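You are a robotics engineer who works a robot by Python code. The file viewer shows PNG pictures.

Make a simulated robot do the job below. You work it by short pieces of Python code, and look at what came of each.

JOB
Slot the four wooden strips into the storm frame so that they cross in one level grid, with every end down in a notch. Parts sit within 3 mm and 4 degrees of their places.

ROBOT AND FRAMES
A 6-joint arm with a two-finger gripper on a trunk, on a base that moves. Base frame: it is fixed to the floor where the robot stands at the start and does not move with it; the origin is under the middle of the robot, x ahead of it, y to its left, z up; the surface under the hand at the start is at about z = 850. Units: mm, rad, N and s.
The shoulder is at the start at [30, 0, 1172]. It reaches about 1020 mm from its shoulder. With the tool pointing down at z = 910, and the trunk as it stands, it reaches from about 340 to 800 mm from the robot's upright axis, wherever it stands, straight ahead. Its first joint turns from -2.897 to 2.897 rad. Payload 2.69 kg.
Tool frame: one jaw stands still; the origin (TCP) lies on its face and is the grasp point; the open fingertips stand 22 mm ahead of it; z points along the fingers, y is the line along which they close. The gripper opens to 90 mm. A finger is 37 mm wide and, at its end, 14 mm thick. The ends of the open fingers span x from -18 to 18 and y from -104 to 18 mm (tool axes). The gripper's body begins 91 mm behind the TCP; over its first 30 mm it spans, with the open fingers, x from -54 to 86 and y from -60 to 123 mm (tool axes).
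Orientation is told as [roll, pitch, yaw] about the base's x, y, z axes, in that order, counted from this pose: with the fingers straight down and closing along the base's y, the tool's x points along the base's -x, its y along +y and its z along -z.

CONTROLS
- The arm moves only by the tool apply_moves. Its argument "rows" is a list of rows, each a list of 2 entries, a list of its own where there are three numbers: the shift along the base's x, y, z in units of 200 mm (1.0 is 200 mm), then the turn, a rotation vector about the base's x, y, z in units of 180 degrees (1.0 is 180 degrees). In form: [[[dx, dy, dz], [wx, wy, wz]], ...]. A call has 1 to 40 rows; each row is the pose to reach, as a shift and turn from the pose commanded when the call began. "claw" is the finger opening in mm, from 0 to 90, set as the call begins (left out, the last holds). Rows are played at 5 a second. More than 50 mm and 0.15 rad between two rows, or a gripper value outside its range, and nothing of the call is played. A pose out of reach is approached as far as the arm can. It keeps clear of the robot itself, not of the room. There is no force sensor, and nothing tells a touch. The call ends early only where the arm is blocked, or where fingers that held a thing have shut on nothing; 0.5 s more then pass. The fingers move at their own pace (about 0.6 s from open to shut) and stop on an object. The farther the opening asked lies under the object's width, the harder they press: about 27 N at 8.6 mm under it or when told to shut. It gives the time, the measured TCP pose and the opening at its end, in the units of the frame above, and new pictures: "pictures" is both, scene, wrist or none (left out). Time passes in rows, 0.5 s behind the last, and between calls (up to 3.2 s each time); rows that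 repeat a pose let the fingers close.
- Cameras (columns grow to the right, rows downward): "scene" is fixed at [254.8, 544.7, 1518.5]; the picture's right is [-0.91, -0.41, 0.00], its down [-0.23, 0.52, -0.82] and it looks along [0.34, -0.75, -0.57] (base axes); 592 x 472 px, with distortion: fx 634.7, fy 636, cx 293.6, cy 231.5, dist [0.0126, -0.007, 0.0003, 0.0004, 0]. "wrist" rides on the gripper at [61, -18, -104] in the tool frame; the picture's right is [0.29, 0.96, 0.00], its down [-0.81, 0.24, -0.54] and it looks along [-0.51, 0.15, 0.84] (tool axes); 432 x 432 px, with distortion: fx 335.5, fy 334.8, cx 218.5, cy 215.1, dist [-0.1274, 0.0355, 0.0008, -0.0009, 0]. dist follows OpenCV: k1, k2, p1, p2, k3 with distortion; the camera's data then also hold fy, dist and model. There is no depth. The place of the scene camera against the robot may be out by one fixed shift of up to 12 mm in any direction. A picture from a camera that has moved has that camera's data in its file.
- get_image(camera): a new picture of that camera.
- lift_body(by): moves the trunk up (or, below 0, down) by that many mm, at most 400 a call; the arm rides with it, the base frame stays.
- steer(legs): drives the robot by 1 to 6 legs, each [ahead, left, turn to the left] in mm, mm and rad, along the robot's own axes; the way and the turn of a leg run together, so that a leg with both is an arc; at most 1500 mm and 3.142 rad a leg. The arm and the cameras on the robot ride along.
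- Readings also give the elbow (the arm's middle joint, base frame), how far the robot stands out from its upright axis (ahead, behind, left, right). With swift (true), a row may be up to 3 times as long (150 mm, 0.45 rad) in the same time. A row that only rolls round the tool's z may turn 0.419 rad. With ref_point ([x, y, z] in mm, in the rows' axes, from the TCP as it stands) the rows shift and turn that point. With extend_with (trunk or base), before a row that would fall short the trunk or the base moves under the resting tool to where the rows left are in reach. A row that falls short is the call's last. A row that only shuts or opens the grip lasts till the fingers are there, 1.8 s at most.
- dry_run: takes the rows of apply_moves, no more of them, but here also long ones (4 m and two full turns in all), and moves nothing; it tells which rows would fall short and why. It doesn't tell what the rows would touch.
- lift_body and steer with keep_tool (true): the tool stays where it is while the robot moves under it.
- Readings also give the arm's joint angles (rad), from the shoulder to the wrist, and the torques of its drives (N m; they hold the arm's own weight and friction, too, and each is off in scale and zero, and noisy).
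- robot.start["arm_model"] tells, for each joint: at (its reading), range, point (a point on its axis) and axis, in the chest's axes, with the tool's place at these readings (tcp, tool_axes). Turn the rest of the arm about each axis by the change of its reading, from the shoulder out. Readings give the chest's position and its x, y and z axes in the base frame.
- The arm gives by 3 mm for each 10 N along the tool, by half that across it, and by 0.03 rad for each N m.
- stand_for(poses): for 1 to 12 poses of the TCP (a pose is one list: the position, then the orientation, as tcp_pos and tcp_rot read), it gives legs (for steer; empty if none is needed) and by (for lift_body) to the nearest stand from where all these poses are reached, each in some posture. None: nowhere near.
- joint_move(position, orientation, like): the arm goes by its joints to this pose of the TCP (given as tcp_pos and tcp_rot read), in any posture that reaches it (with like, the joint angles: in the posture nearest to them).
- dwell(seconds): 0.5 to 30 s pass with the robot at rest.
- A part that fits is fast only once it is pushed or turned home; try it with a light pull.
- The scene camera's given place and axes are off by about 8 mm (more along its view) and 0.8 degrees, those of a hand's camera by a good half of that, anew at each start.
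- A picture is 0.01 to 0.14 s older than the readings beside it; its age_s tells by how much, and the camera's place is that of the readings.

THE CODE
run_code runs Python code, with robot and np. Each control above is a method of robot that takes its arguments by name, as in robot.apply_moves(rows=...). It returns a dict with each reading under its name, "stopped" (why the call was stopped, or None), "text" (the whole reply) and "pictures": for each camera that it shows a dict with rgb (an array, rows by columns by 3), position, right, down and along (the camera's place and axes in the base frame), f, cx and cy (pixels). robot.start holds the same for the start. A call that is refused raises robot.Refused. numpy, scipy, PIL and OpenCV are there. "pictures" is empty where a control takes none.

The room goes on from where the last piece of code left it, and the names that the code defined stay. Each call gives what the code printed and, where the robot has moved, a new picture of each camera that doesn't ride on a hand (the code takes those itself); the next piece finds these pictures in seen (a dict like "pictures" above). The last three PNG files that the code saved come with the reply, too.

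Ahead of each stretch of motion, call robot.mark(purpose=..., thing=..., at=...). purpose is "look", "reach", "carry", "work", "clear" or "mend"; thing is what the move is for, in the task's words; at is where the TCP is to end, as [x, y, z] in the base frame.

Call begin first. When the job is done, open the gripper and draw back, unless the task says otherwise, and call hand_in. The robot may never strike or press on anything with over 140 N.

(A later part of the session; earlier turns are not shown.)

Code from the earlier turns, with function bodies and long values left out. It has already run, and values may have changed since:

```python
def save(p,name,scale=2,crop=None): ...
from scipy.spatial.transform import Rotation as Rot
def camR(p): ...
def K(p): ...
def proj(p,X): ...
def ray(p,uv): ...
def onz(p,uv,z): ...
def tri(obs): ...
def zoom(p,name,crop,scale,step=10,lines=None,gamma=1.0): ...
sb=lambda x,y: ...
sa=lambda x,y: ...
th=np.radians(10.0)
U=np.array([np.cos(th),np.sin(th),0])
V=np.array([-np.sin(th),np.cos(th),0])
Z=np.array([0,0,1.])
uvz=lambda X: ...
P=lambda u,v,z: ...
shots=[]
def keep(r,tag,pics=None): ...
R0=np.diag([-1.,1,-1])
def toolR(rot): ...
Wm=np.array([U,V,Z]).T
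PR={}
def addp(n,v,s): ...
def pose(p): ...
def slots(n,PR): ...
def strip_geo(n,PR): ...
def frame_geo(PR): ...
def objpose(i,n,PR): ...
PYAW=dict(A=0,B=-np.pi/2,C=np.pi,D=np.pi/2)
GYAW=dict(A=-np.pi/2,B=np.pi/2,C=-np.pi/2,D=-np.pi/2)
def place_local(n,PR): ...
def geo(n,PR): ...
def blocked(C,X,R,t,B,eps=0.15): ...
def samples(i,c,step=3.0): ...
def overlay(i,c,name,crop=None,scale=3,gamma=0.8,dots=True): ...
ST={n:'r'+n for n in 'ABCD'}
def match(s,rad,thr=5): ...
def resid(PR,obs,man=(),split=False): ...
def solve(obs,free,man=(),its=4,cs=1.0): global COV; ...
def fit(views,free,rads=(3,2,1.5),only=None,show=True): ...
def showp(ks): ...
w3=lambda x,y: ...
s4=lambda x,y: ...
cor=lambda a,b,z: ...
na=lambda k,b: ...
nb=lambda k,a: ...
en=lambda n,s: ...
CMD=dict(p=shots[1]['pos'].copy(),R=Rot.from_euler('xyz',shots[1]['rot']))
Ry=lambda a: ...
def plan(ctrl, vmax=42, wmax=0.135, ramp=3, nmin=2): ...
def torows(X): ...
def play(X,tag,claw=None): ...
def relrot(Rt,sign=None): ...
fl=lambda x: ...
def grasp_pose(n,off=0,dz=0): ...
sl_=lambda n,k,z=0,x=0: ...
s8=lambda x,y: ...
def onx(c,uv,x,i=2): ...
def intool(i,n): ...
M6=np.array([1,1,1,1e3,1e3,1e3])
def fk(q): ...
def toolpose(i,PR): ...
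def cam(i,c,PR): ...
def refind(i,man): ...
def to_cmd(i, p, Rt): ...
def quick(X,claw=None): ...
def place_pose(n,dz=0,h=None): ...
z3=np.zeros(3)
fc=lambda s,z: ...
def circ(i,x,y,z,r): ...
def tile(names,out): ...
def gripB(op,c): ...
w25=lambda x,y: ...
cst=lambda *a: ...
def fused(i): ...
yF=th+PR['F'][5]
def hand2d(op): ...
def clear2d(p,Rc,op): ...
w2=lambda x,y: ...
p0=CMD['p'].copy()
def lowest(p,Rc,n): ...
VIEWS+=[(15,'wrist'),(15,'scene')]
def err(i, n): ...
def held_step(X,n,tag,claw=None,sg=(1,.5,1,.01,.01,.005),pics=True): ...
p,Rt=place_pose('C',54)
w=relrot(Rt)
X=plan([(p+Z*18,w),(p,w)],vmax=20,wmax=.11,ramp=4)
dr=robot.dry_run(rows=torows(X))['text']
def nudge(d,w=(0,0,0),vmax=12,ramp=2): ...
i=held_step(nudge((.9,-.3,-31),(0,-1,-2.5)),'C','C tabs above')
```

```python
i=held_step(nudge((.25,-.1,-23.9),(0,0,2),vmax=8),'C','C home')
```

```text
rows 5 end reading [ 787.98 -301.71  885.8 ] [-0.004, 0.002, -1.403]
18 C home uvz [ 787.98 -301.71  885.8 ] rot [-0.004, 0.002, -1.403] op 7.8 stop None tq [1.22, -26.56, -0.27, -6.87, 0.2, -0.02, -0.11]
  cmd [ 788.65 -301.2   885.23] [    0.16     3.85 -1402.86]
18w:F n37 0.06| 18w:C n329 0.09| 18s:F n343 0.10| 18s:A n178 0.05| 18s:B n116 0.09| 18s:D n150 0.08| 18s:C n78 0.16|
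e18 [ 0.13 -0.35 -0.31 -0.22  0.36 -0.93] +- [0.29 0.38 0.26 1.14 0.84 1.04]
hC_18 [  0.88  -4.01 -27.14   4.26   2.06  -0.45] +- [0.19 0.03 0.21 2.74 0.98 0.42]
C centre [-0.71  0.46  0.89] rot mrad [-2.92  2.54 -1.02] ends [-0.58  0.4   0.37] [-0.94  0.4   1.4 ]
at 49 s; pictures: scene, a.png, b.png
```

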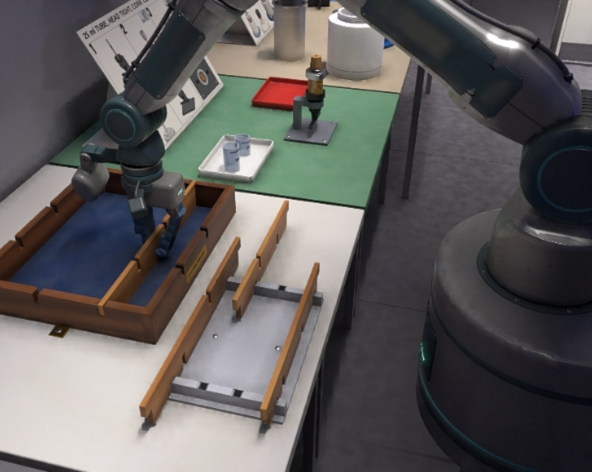

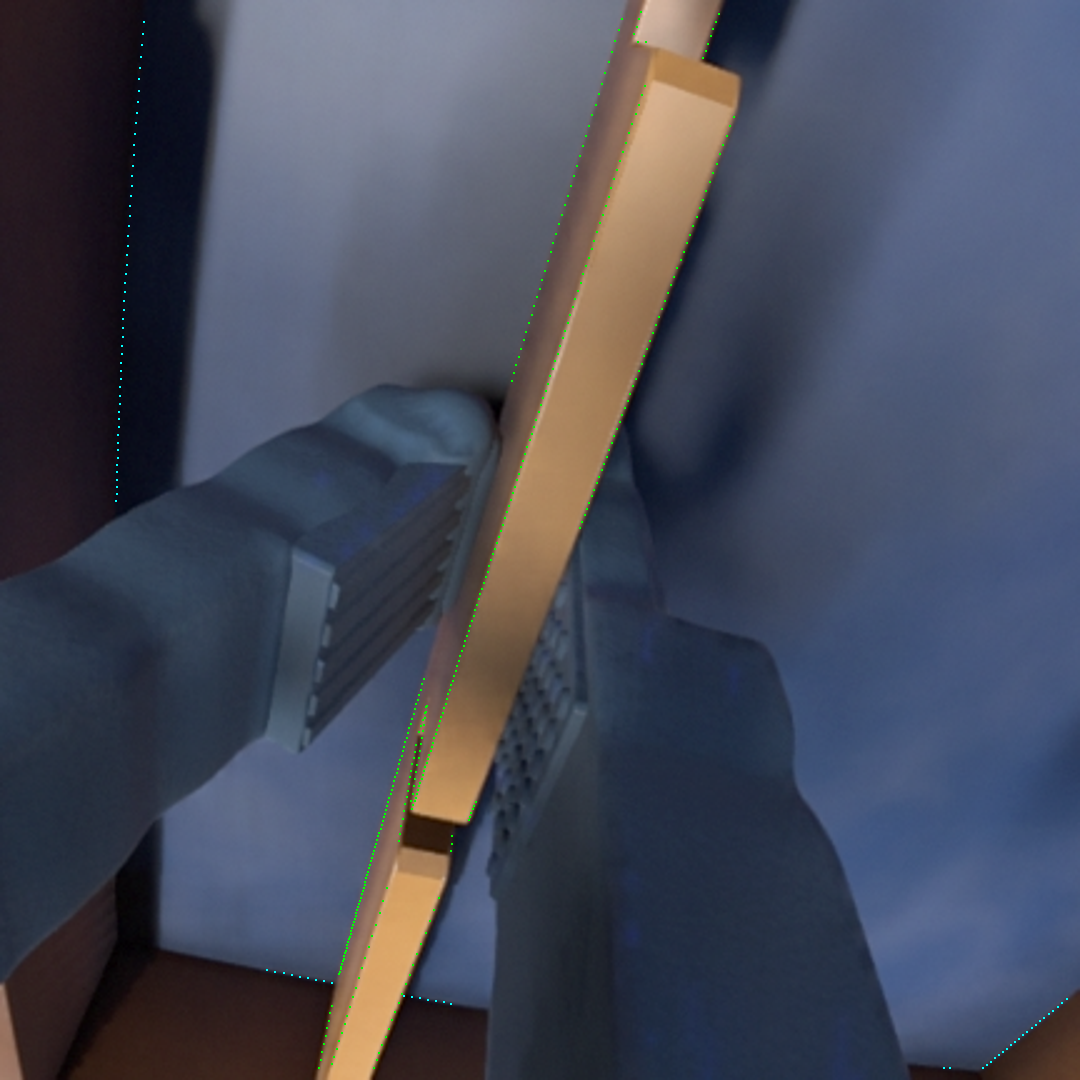

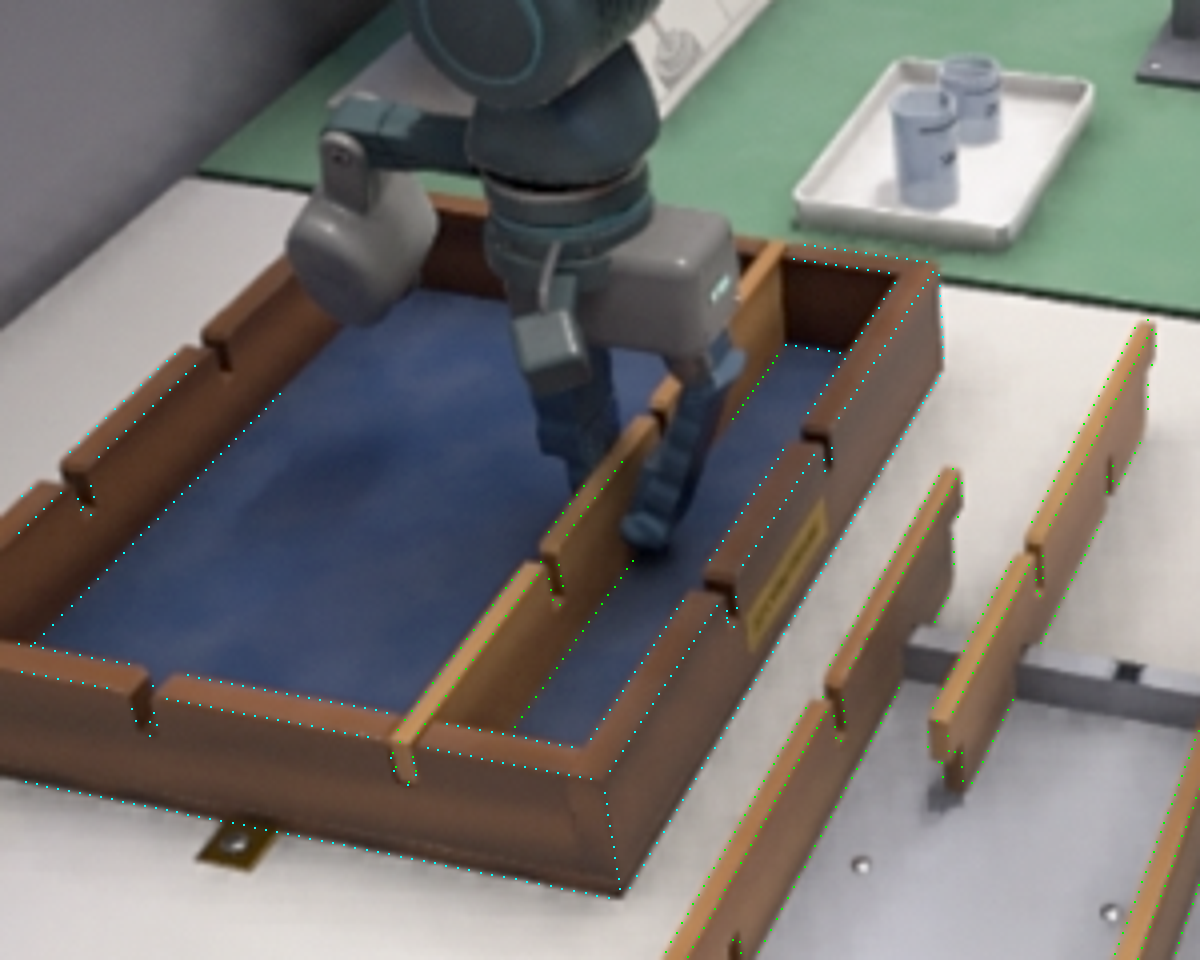

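```python
fit([(j,'scene') for j in(14,15,16,17,18)]+[(8,'wrist'),(9,'wrist'),(10,'wrist')],['rB4'],(1.5,),only='B',show=False); showp(['rB4'])
DEP=23
def grasp_pose(n,off=0,dz=0):
    q=PR[ST[n]]; R,t=pose(q); Rt=Rot.from_rotvec(U*q[3])*Ry(th+q[5]+GYAW[n]+.001); y=Rt.apply([0,1,0])
    return t+y*(4+off)+Rt.apply(Z)*(dz-DEP),Rt
VIEWS+=[(16,'wrist'),(16,'scene')]
addp('pC',np.zeros(6),np.array([1,1,3,.01,.03,.004])); ST['C']='pC'
p0=CMD['p'].copy(); p,Rt=grasp_pose('B',4,55); w=relrot(Rt,1)
X=plan([(p0+U*3.5+Z*2,z3),(p0+U*3.5+Z*40,z3),(p0+U*3+Z*80,z3),(p+Z*25,w),(p,w)],vmax=35,wmax=.14,ramp=3)
print(np.c_[uvz(X[:,:3]+p0),X[:,5]][[0,1,2,3,4,5,-4,-3,-2,-1]])
dr=robot.dry_run(rows=torows(X))['text']; assert dr.startswith('every')
robot.mark(purpose='clear',thing='long wooden strip with both slots up',at=fl(p0+Z*60))
quick(np.zeros((1,6)),claw=17)
robot.mark(purpose='reach',thing='short wooden strip with one slot up',at=fl(grasp_pose('B')[0]))
i=play(X,'over B'); e='e%d'%i
fit([(i,'wrist')],[e],(5,3,2),show=False); fit([(i,'wrist'),(i,'scene'),(18,'scene')],[e,'rB4','pC'],(2,1.5)); showp([e,'rB4','pC']); print(intool(i,'B')*M6); err(i,'C')
overlay(i,'wrist','a.png',scale=2.5)
```

```text
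rB4 [ 599.86 -325.85  907.89   32.66   -2.88   -7.01] +- [0.09 0.08 0.2  1.59 1.95 0.66]
[[ 791.04 -301.2   890.21    0.  ]
 [ 792.15 -301.2   907.13    0.  ]
 [ 792.01 -301.2   935.42    0.  ]
 [ 785.91 -301.96  953.75    0.09]
 [ 777.22 -303.06  957.55    0.23]
 [ 768.56 -304.17  959.81    0.36]
 [ 604.42 -325.23  954.49    2.94]
 [ 597.23 -326.16  950.14    3.06]
 [ 592.91 -326.71  944.75    3.13]
 [ 591.86 -326.85  939.88    3.14]]
rows 28 end reading [ 590.74 -326.14  940.2 ] [0.005, -0.034, 1.742]
19 over B uvz [ 590.74 -326.14  940.2 ] rot [0.005, -0.034, 1.742] op 16.8 stop None tq [0.09, -19.64, -0.38, -5.11, -0.04, 0.12, 0.01]
  cmd [ 591.86 -326.85  939.88] [   0.2   -32.66 1739.32]
19w:F n49 0.09| 19w:A n60 0.16| 19w:B n324 0.12| 19w:D n42 0.21| 19s:F n454 0.11| 19s:A n178 0.05| 19s:B n80 0.08| 19s:D n150 0.08| 19s:C n141 0.15| 18s:F n343 0.10| 18s:A n178 0.05| 18s:B n116 0.07| 18s:D n150 0.08| 18s:C n77 0.16|
e19 [ 0.01 -0.56  0.08 -0.14 -0.49 -0.47] +- [0.1  0.13 0.12 1.27 0.82 0.55]
rB4 [ 599.99 -326.48  907.42   32.16   -6.51   -7.02] +- [0.08 0.41 0.25 2.22 1.2  0.59]
pC [-0.51 -0.16  0.29  1.74  7.85 -1.25] +- [0.54 0.83 0.77 3.   7.83 1.99]
[  1.14  -9.2   32.72  -0.06 -10.98  -3.29]
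C centre [-0.51 -0.16  0.29] rot mrad [-1.74 -7.85 -1.25] ends [-0.13 -0.2  -0.02] [-0.57 -0.19  0.59]
at 56 s; pictures: scene, a.png
```

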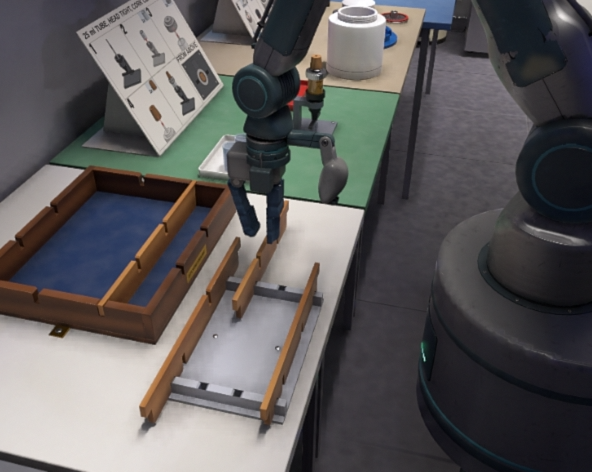

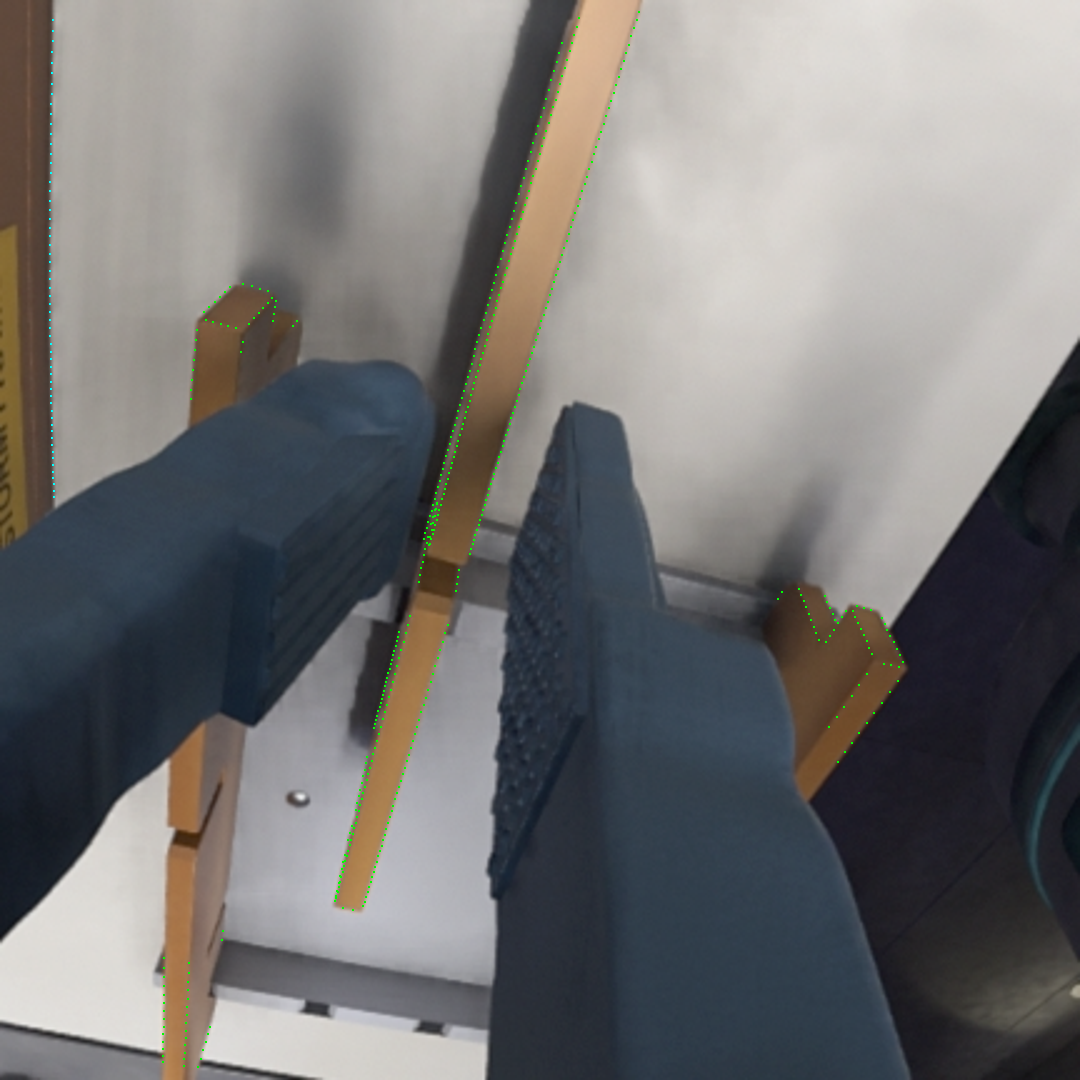

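```python
def grasp(n,i):
    p,Rt=grasp_pose(n,.3); pc,w=to_cmd(i,p,Rt); w=w*.5; y=Rt.apply([0,1,0]); up=Rt.apply(Z); print(uvz(pc-CMD['p']),w*1e3)
    X=plan([(pc+up*38+y*3.2,w),(pc+up*3+y*2.6,w),(pc,w)],vmax=18,ramp=2)
    j=play(X,'at '+n); e='e%d'%j; fit([(j,'wrist')],[e],(5,3,2,1.5)); h=intool(j,n); print(h*M6)
    assert abs(h[1]+4.2)<1.3 and not shots[j]['r']['stopped']
    addp('h'+n,np.r_[h[0],-4,h[2],h[3],0,0],np.array([1,.5,1,.01,.01,.005])); ST[n]='h'+n
    j=play(np.zeros((2,6)),'grip '+n,claw=0); e='e%d'%j; fit([(j,'wrist'),(j,'scene')],[e,'h'+n],(4,2.5,1.5)); showp([e,'h'+n]); overlay(j,'wrist','a.png',scale=2); return j
VIEWS+=[(19,'wrist'),(19,'scene')]
i=grasp('B',19)
```

```text
[[  4.75   0.65 -55.76]] [ 0.32 -2.12 -1.27]
rows 6 end reading [ 595.47 -325.24  883.  ] [0.005, -0.034, 1.74]
20 at B uvz [ 595.47 -325.24  883.  ] rot [0.005, -0.034, 1.74] op 16.8 stop None tq [0.47, -21.45, -0.23, -3.78, 0.14, -0.02, -0.08]
  cmd [ 596.61 -326.2   884.12] [  -1.95  -32.62 1738.12]
20w:A n44 0.16| 20w:B n333 0.10| 20w:D n62 0.22|
[  0.01  -4.09 -23.56   0.14 -10.21  -1.59]
rows 2 end reading [ 595.93 -324.92  883.  ] [-0.002, -0.035, 1.74]
21 grip B uvz [ 595.93 -324.92  883.  ] rot [-0.002, -0.035, 1.74] op 8.3 stop None tq [0.21, -21.29, -0.29, -3.94, 0.11, 0.03, -0.05]
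  cmd [ 596.61 -326.2   884.12] [  -1.95  -32.62 1738.12]
21w:A n45 0.20| 21w:B n295 0.11| 21w:D n59 0.21| 21s:F n433 0.11| 21s:A n174 0.05| 21s:B n56 0.11| 21s:D n151 0.08| 21s:C n142 0.14|
e21 [-0.04 -0.81  0.26  0.19  2.67 -0.96] +- [0.06 0.09 0.11 1.35 1.03 0.68]
hB [ -0.    -3.75 -23.87  -4.21  -4.04  -0.85] +- [0.18 0.03 0.19 2.25 0.89 0.39]
at 58 s; pictures: scene, a.png
```

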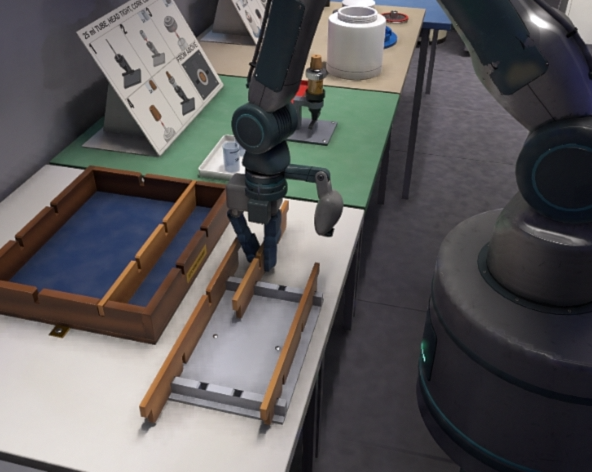

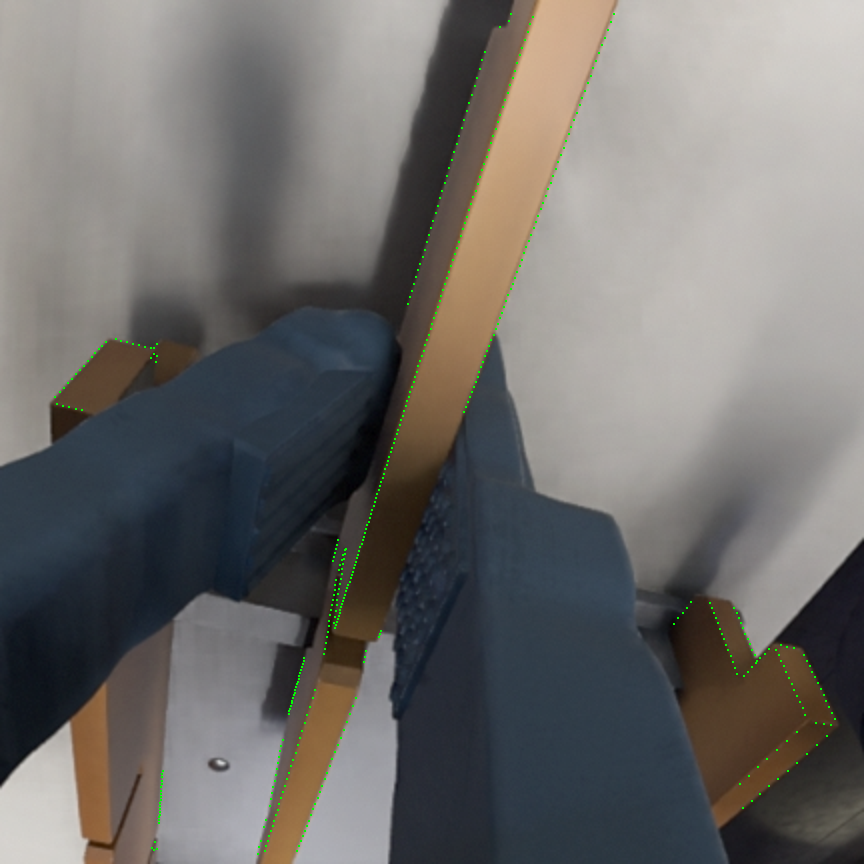

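```python
robot.mark(purpose='carry',thing='short wooden strip with one slot up',at=fl(place_pose('B')[0]))
i=held_step(nudge((0,0,74),vmax=14,ramp=3),'B','B lifted',pics=False)
```

```text
rows 9 end reading [ 595.68 -325.79  958.7 ] [-0.002, -0.035, 1.74]
22 B lifted uvz [ 595.68 -325.79  958.7 ] rot [-0.002, -0.035, 1.74] op 8.3 stop None tq [0.3, -19.35, -0.31, -5.29, -0.02, 0.16, 0.01]
  cmd [ 596.61 -326.2   958.12] [  -1.95  -32.62 1738.12]
22w:F n60 0.13| 22w:A n80 0.18| 22w:B n322 0.13| 22w:D n45 0.13| 22s:F n462 0.10| 22s:A n170 0.06| 22s:B n62 0.10| 22s:D n151 0.08| 22s:C n142 0.14|
e22 [-0.5  -0.89  0.22  0.02  0.52 -1.5 ] +- [0.11 0.13 0.12 1.28 0.82 0.51]
hB_22 [ -0.17  -3.78 -24.01  -1.31  -1.09  -1.44] +- [0.25 0.03 0.19 2.29 0.81 0.4 ]
B centre [-254.27  -96.36   70.45] rot mrad [  23.15  -28.6  1571.64] ends [-111.29 -238.39   65.76] [-397.11   46.98   75.16]
at 60 s; pictures: scene
```

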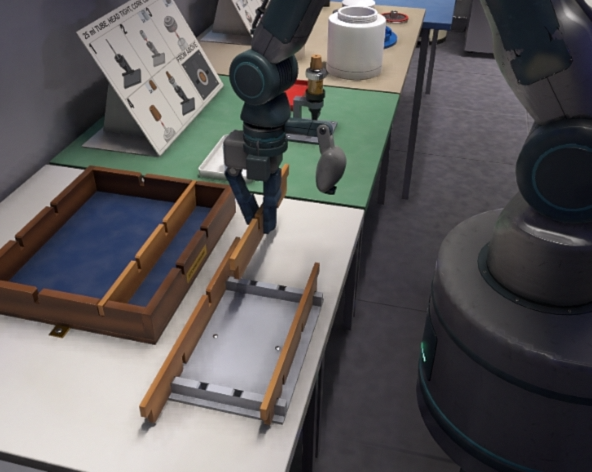

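```python
def carry(n):
    p0=CMD['p'].copy(); p,Rt=place_pose(n,55); p=p+U*.8; w=relrot(Rt); print(uvz(p),w)
    X=plan([(p+Z*20,w),(p,w)],vmax=26,wmax=.11,ramp=4)
    lo=[round(float(lowest(p0+x[:3],Rot.from_rotvec(x[3:])*CMD['R'],n)),1) for x in X]; print(lo); assert min(lo)>917
    dr=robot.dry_run(rows=torows(X))['text']; assert dr.startswith('every')
    return held_step(X,n,n+' over notches')
i=carry('B')
```

```text
[[ 855.37 -227.81  944.07]] [-0.03  0.02 -1.57]
[928.5, 928.7, 929.0, 929.5, 930.0, 930.5, 930.9, 931.2, 931.5, 931.6, 931.6, 931.4, 931.0, 930.3, 928.9, 927.0, 924.4, 921.1, 918.4]
rows 19 end reading [ 855.11 -227.95  942.8 ] [0.004, -0.002, 0.171]
23 B over notches uvz [ 855.11 -227.95  942.8 ] rot [0.004, -0.002, 0.171] op 8.3 stop None tq [0.19, -30.22, -0.25, -8.82, 0.06, 0.09, -0.04]
  cmd [ 855.37 -227.81  944.07] [  1.09  -1.74 168.89]
23w:F n170 0.06| 23w:B n320 0.14| 23w:C n115 0.15| 23s:F n349 0.10| 23s:A n179 0.06| 23s:B n77 0.17| 23s:D n150 0.07| 23s:C n116 0.13|
e23 [-0.39  0.57 -1.57  0.54  0.06 -1.55] +- [0.06 0.14 0.12 1.16 0.75 0.71]
hB_23 [  0.04  -3.9  -24.49  -5.65   0.26  -0.52] +- [0.29 0.03 0.2  2.63 1.21 0.44]
B centre [-0.37  0.78 55.28] rot mrad [3.47 2.14 2.21] ends [-0.41  0.54 55.58] [-0.41  1.17 54.97]
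at 65 s; pictures: scene, a.png, b.png
```

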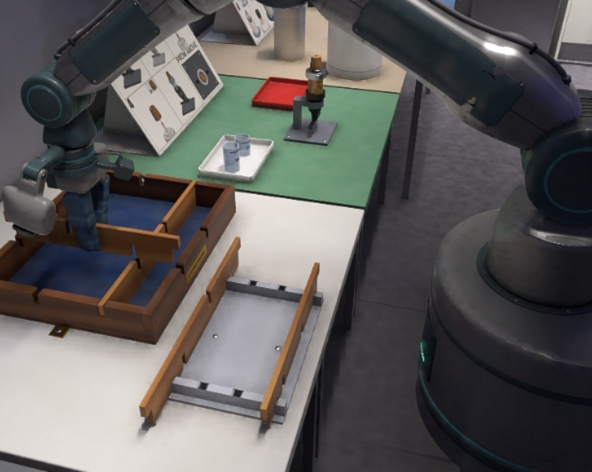

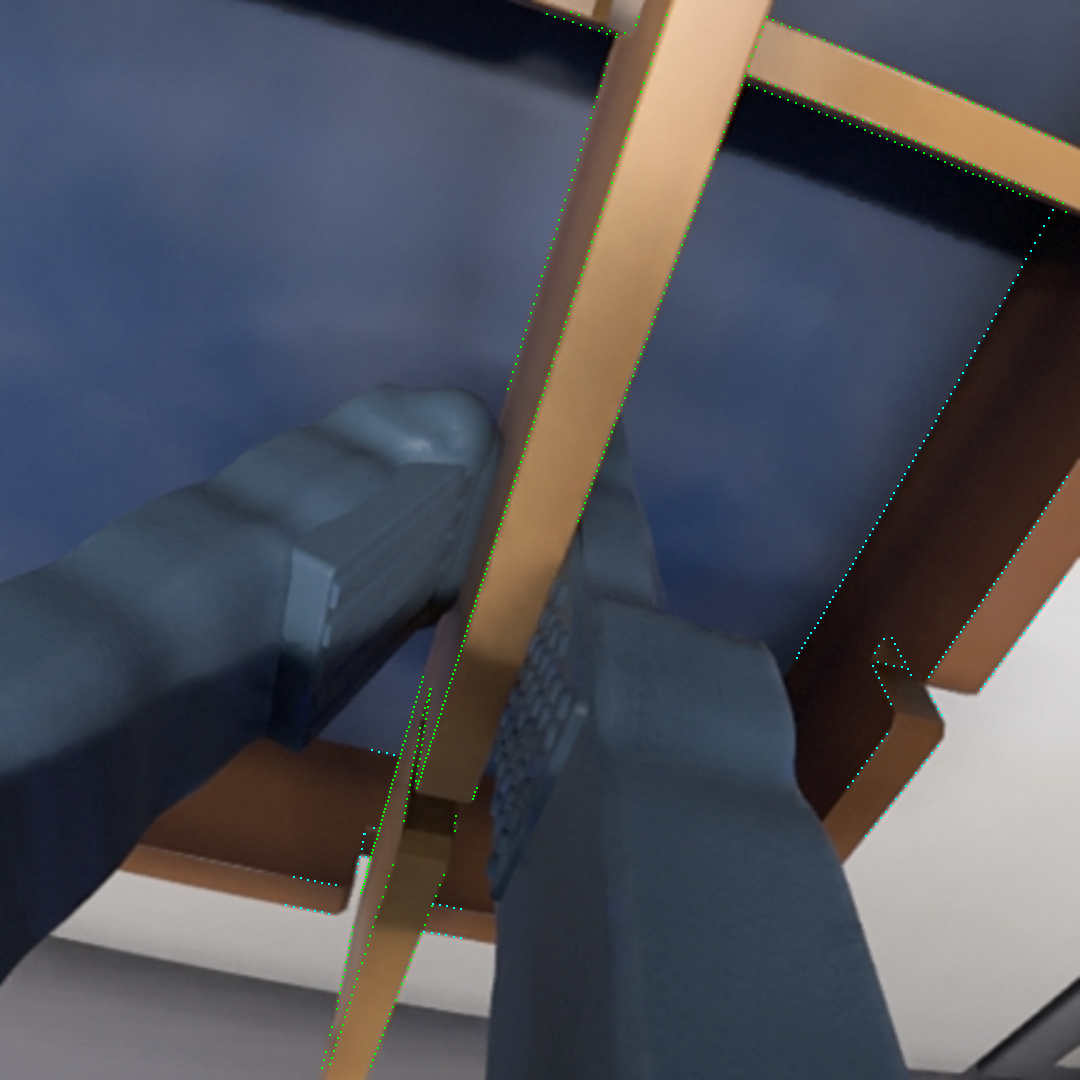

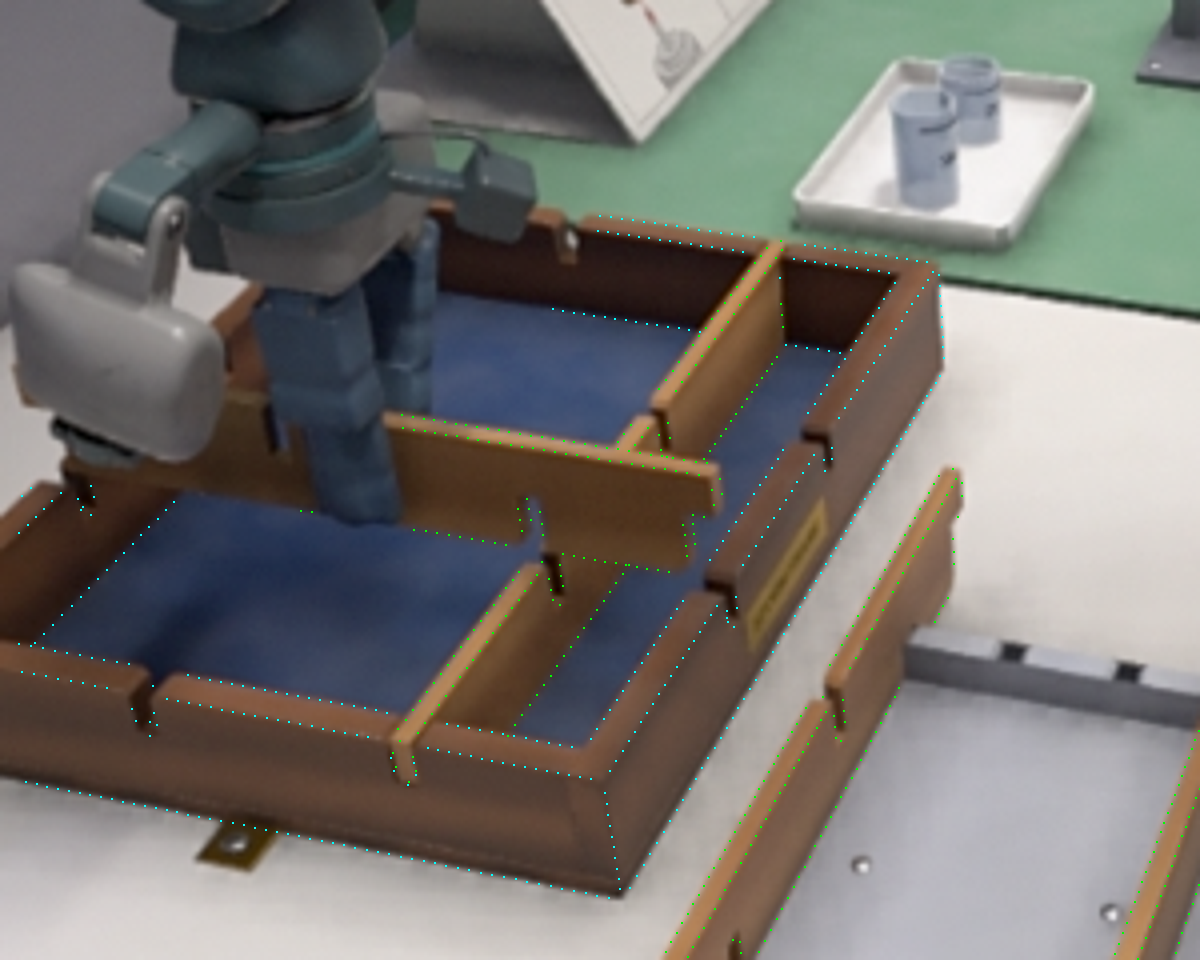

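```python
def errv(i,n):
    R,t=pose(PR['F']); Ro,to=objpose(i,n,PR); Rp=R@Ry(PYAW[n]).as_matrix(); tp=t+R@place_local(n,PR); m=np.array([0,0,-25.])
    return (Ro@m+to-Rp@m-tp)@R,Rot.from_matrix(Ro@Rp.T).as_rotvec()@R*1e3
def insert(n,i):
    d,r=errv(i,n); j=held_step(nudge((-d[0],-d[1],28-d[2]),-r*.35,vmax=12),n,n+' at laps',pics=False)
    d,r=errv(j,n); assert abs(d[:2]).max()<1.3 and abs(r[2])<8 and abs(d[2]-28)<2 and not shots[j]['r']['stopped']
    return held_step(nudge((-d[0],-d[1],.3-d[2]),-r*.35,vmax=8),n,n+' home')
i=insert('B',23)
```

```text
rows 5 end reading [ 854.16 -228.7   917.  ] [0.004, 0.0, 0.171]
24 B at laps uvz [ 854.16 -228.7   917.  ] rot [0.004, 0.0, 0.171] op 8.3 stop None tq [0.61, -29.98, -0.34, -7.12, 0.1, 0.7, 0.0]
  cmd [ 855.79 -228.68  916.8 ] [ -0.12  -2.49 168.11]
24w:F n168 0.07| 24w:B n319 0.12| 24w:C n104 0.14| 24s:F n327 0.10| 24s:A n179 0.05| 24s:B n72 0.16| 24s:D n151 0.07| 24s:C n123 0.15|
e24 [ 0.79 -0.31 -1.1   0.56 -1.53 -1.28] +- [0.04 0.12 0.1  1.06 0.69 0.71]
hB_24 [  0.1   -3.92 -24.61  -6.46  -0.63  -1.39] +- [0.19 0.03 0.2  2.61 1.22 0.43]
B centre [-0.8  -0.97 28.83] rot mrad [2.07 3.71 1.45] ends [-0.87 -1.13 29.36] [-0.87 -0.72 28.3 ]
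rows 6 end reading [ 854.13 -228.29  889.  ] [0.003, -0.01, 0.17]
25 B home uvz [ 854.13 -228.29  889.  ] rot [0.003, -0.01, 0.17] op 8.3 stop None tq [0.07, -29.06, -0.28, -7.63, 0.03, 0.34, 0.02]
  cmd [ 856.68 -227.77  888.27] [ -0.84  -3.8  167.61]
25w:F n98 0.13| 25w:B n311 0.11| 25w:C n74 0.40| 25s:F n328 0.10| 25s:A n179 0.05| 25s:B n60 0.16| 25s:D n151 0.08| 25s:C n130 0.13|
e25 [ 0.56  0.27 -0.7  -0.14 -3.04 -1.02] +- [0.04 0.13 0.13 1.24 0.81 0.89]
hB_25 [ -0.29  -3.94 -24.78 -15.37  -0.48  -0.7 ] +- [0.26 0.03 0.2  2.69 1.44 0.45]
B centre [-0.17  0.1   0.76] rot mrad [1.24 1.85 1.92] ends [-0.21 -0.15  1.03] [-0.21  0.4   0.5 ]
at 68 s; pictures: scene, a.png, b.png
```

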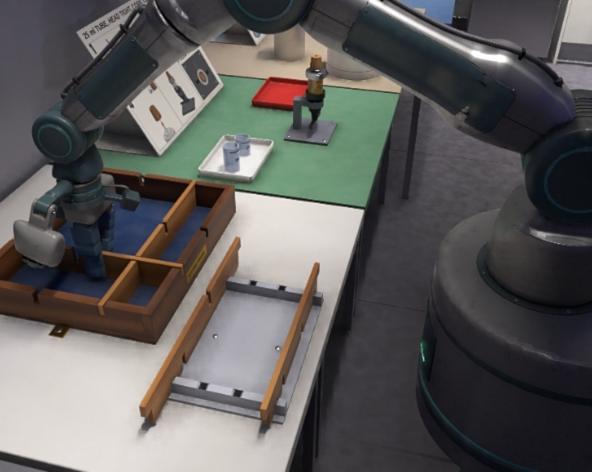

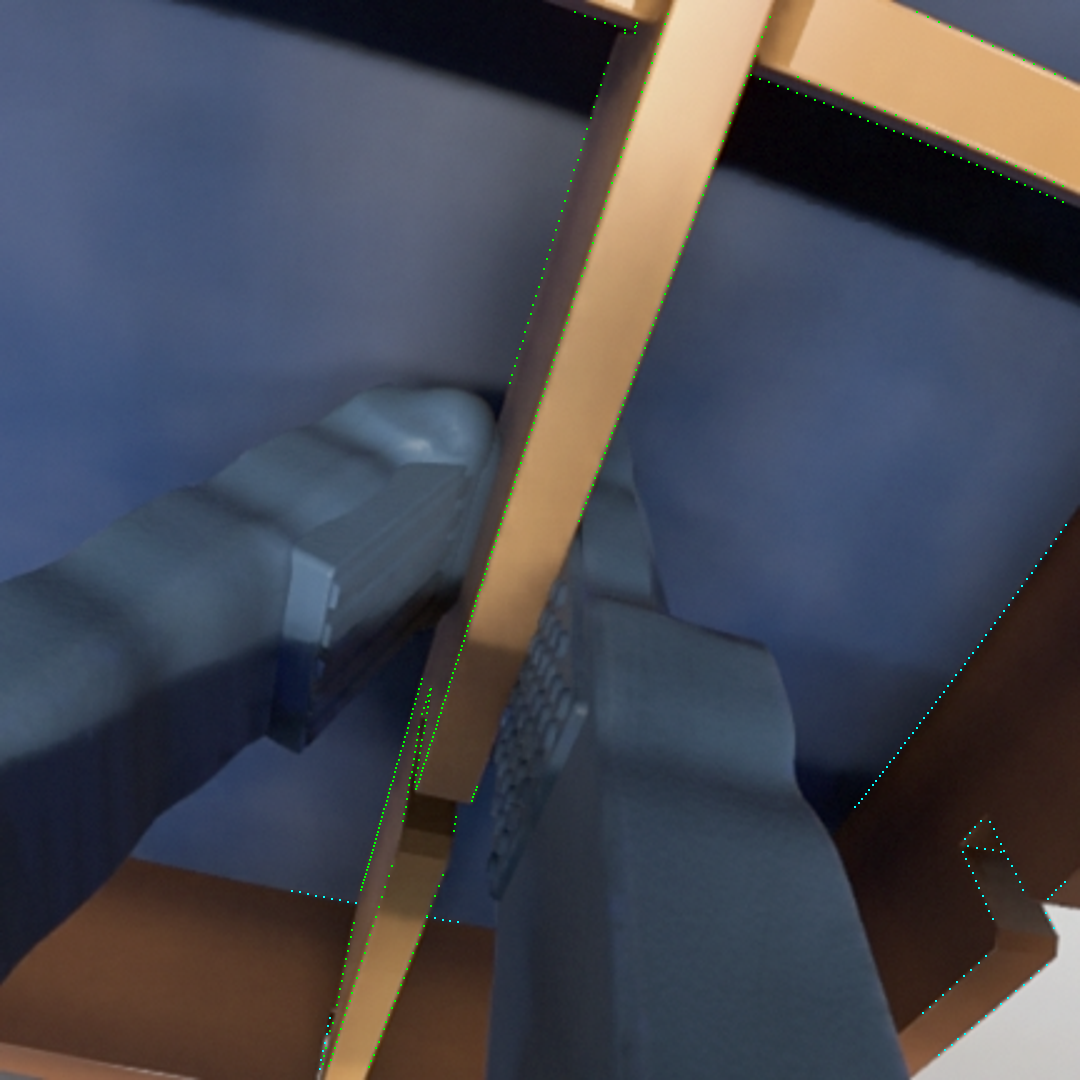

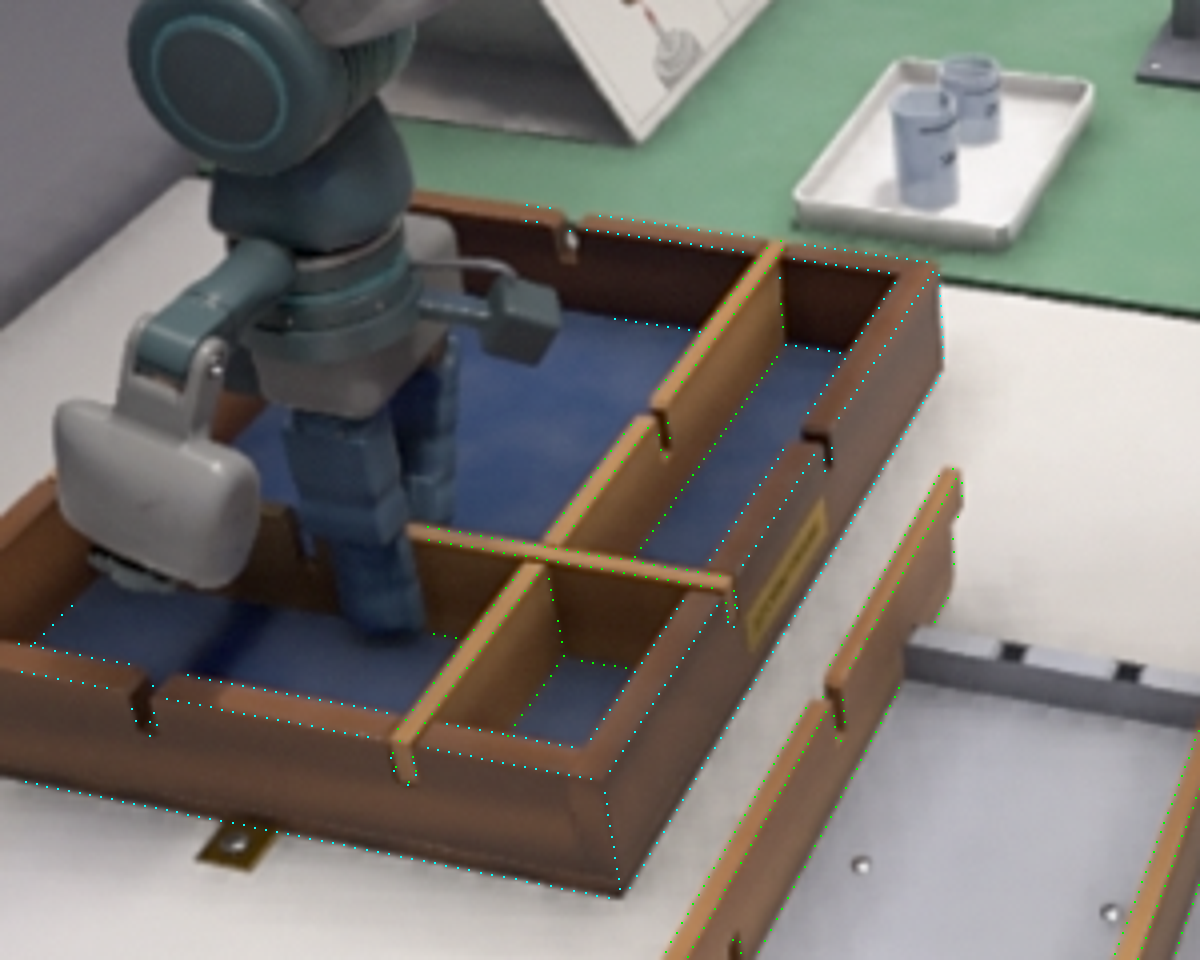

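```python
NAME=dict(A='long wooden strip with one slot up',B='short wooden strip with one slot up',C='long wooden strip with both slots up',D='short wooden strip with both slots down')
def release_reach(n,m):
    addp('p'+n,np.zeros(6),np.array([1,1,3,.01,.03,.004])); ST[n]='p'+n
    p0=CMD['p'].copy(); y=CMD['R'].apply([0,1,0]); p,Rt=grasp_pose(m,4,55); w=relrot(Rt)
    X=plan([(p0+y*3.5+Z*2,z3),(p0+y*3.5+Z*40,z3),(p0+y*3+Z*80,z3),(p+Z*25,w),(p,w)],vmax=35,wmax=.14,ramp=3)
    dr=robot.dry_run(rows=torows(X))['text']; assert dr.startswith('every')
    robot.mark(purpose='clear',thing=NAME[n],at=fl(p0+Z*60))
    quick(np.zeros((1,6)),claw=18)
    robot.mark(purpose='reach',thing=NAME[m],at=fl(grasp_pose(m)[0]))
    i=play(X,'over '+m); e='e%d'%i; pl=[k for k in ST.values() if k[0]=='p']
    fit([(i,'wrist')],[e],(5,3,2),show=False); fit([(i,'wrist'),(i,'scene')],[e]+pl,(2,1.5)); showp([e]); print(intool(i,m)*M6)
    for k in pl: err(i,k[1])
    overlay(i,'wrist','a.png',scale=2); return i
i=release_reach('B','A')
```

```text
rows 17 end reading [ 654.39 -148.9   940.4 ] [-0.002, 0.006, -1.402]
26 over A uvz [ 654.39 -148.9   940.4 ] rot [-0.002, 0.006, -1.402] op 18.1 stop None tq [-0.3, -22.46, -0.23, -5.63, 0.11, -0.09, -0.06]
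  cmd [ 655.97 -149.7   941.11] [   -0.01     1.31 -1402.16]
26w:F n158 0.07| 26w:A n328 0.22| 26w:B n53 0.09| 26w:C n86 0.21| 26s:F n198 0.10| 26s:A n122 0.06| 26s:B n77 0.12| 26s:D n151 0.08| 26s:C n45 0.12|
e26 [ 0.86 -0.82 -0.35  0.65 -1.64  0.19] +- [0.04 0.06 0.12 0.81 0.74 0.3 ]
[ 0.18 -7.06 31.4  -5.37 -5.09 -1.46]
B centre [-0.11  0.34  0.43] rot mrad [-11.61   2.86  -0.06] ends [-0.16  0.12  0.84] [-0.16  0.1   0.03]
C centre [-0.49 -0.3   0.34] rot mrad [ -1.85 -12.23  -0.57] ends [-0.14 -0.34  0.02] [-0.35 -0.34  0.67]
at 72 s; pictures: scene, a.png
```

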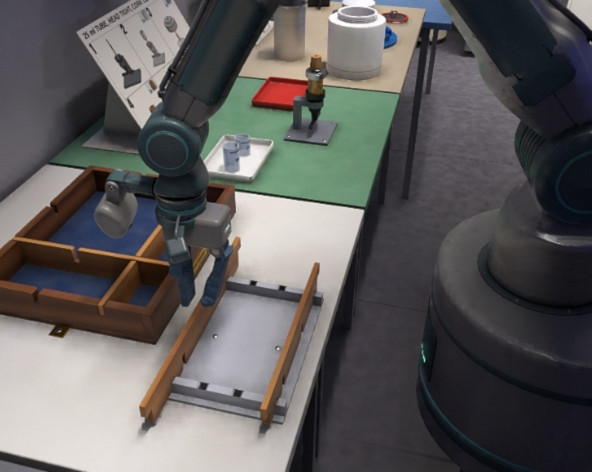

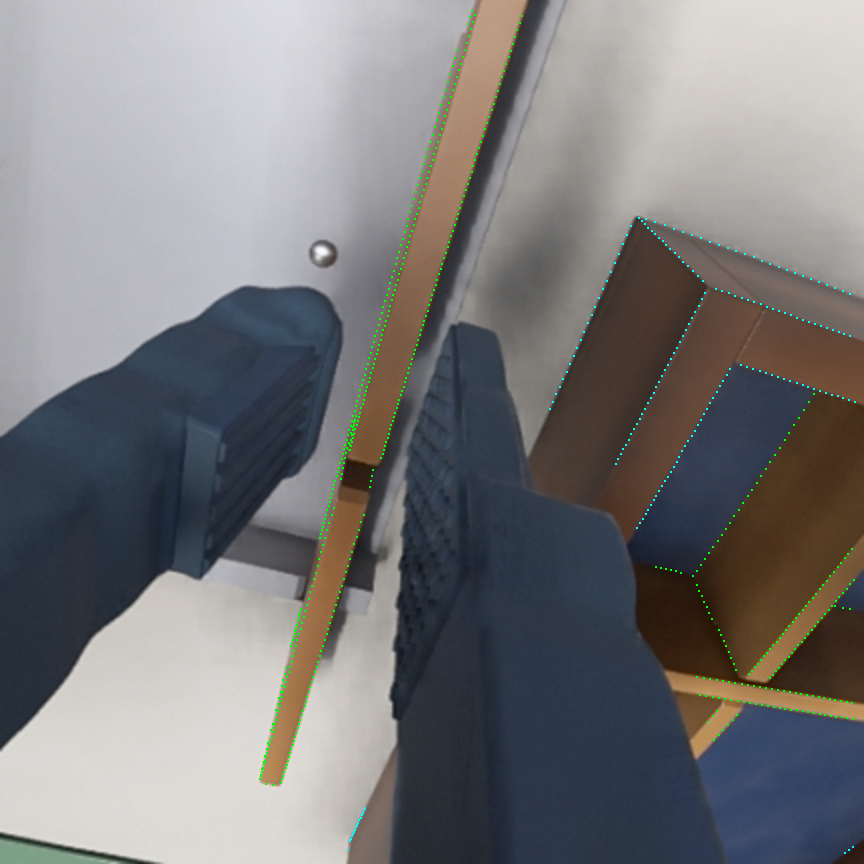

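```python
VIEWS+=[(23,'wrist'),(26,'wrist')]
i=grasp('A',26)
assert abs(PR['hA'][1]+3.9)<.7 and 7<shots[i]['op']<9
robot.mark(purpose='carry',thing=NAME['A'],at=fl(place_pose('A')[0]))
i=held_step(nudge((0,0,70),vmax=13,ramp=3),'A','A lifted',pics=False)
```

```text
[[ -2.76   0.43 -54.4 ]] [-2.65 -0.47 -0.24]
rows 6 end reading [ 651.31 -149.06  886.6 ] [0.002, -0.002, -1.402]
27 at A uvz [ 651.31 -149.06  886.6 ] rot [0.002, -0.002, -1.402] op 18.1 stop None tq [0.34, -22.39, -0.3, -5.34, 0.08, 0.08, -0.07]
  cmd [ 653.21 -149.27  886.72] [    0.01    -1.38 -1402.39]
27w:F n113 0.11| 27w:A n327 0.14| 27w:B n10 0.28| 27w:C n33 0.12|
[ -0.72  -4.63 -22.32   4.82  -0.2   -2.3 ]
rows 2 end reading [ 652.05 -150.62  887.3 ] [0.002, -0.004, -1.402]
28 grip A uvz [ 652.05 -150.62  887.3 ] rot [0.002, -0.004, -1.402] op 8.0 stop None tq [0.12, -23.37, -0.31, -5.04, 0.1, -0.06, -0.05]
  cmd [ 653.21 -149.27  886.72] [    0.01    -1.38 -1402.39]
28w:F n115 0.10| 28w:A n289 0.12| 28w:B n12 0.15| 28w:C n32 0.10| 28s:F n220 0.10| 28s:A n90 0.07| 28s:B n46 0.14| 28s:D n150 0.07| 28s:C n19 0.12|
e28 [ 0.56 -0.17 -0.34 -0.7  -1.41  0.74] +- [0.11 0.06 0.12 1.07 0.85 0.73]
hA [  0.07  -4.02 -22.94   5.24  -1.49  -1.52] +- [0.35 0.04 0.24 2.41 0.93 0.39]
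rows 9 end reading [ 652.04 -148.38  957.1 ] [0.0, -0.004, -1.402]
29 A lifted uvz [ 652.04 -148.38  957.1 ] rot [0.0, -0.004, -1.402] op 8.0 stop None tq [0.04, -21.46, -0.28, -6.42, 0.01, -0.1, 0.0]
  cmd [ 653.21 -149.27  956.72] [    0.01    -1.38 -1402.39]
29w:F n176 0.06| 29w:A n311 0.12| 29w:B n64 0.10| 29w:C n93 0.21| 29s:F n184 0.10| 29s:A n104 0.13| 29s:B n115 0.13| 29s:D n150 0.08| 29s:C n49 0.15|
e29 [ 0.21 -0.99 -0.44 -0.46  0.75  1.16] +- [0.08 0.08 0.15 0.87 0.74 0.48]
hA_29 [  0.54  -4.05 -23.17   4.23  -2.3   -1.1 ] +- [0.37 0.04 0.24 2.24 0.84 0.36]
A centre [-241.57  150.63   67.58] rot mrad [ 1.22 -1.85  1.76] ends [-241.22  150.66   67.36] [-241.85  150.66   67.79]
at 77 s; pictures: scene, a.png
```

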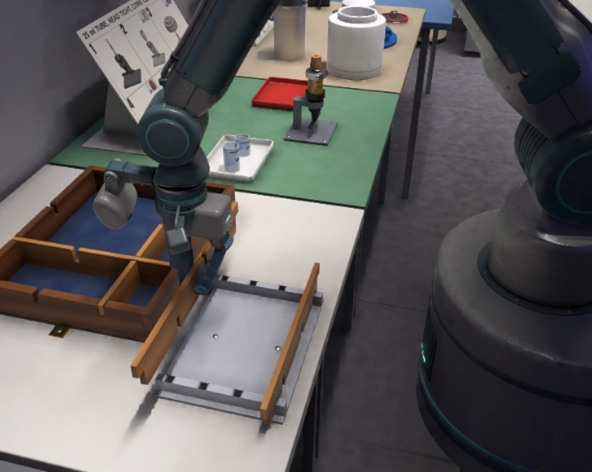

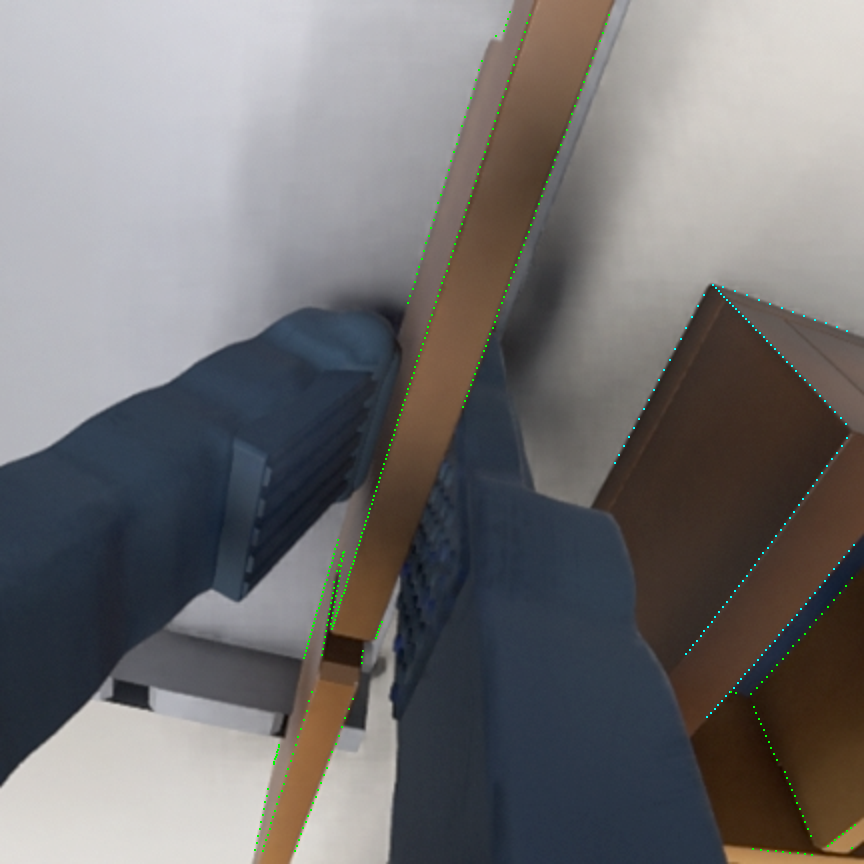

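```python
i=carry('A')
```

```text
[[ 893.93 -301.63  944.92]] [-0.  0.  0.]
[929.9, 930.1, 930.6, 931.1, 931.6, 932.0, 932.3, 932.4, 932.3, 932.0, 931.2, 929.8, 927.7, 924.8, 921.1, 918.5]
rows 16 end reading [ 893.36 -302.42  946.1 ] [0.002, -0.002, -1.402]
30 A over notches uvz [ 893.36 -302.42  946.1 ] rot [0.002, -0.002, -1.402] op 8.0 stop None tq [0.13, -33.05, -0.26, -9.23, -0.03, -0.09, 0.0]
  cmd [ 893.93 -301.63  944.92] [   -1.87    -4.23 -1402.25]
30w:F n175 0.12| 30w:A n312 0.15| 30w:B n82 0.17| 30w:C n57 0.78| 30s:F n374 0.10| 30s:A n106 0.10| 30s:B n114 0.13| 30s:D n151 0.08| 30s:C n128 0.16|
e30 [ 0.37 -0.51 -1.52 -2.1   0.5  -0.68] +- [0.13 0.06 0.1  0.74 0.94 0.71]
hA_30 [  0.33  -3.96 -22.81   6.24  -0.26  -0.99] +- [0.31 0.03 0.19 1.75 1.07 0.39]
A centre [-0.25  0.65 55.39] rot mrad [1.22 0.12 1.35] ends [-0.01  0.67 55.18] [-0.49  0.67 55.61]
at 80 s; pictures: scene, a.png, b.png
```

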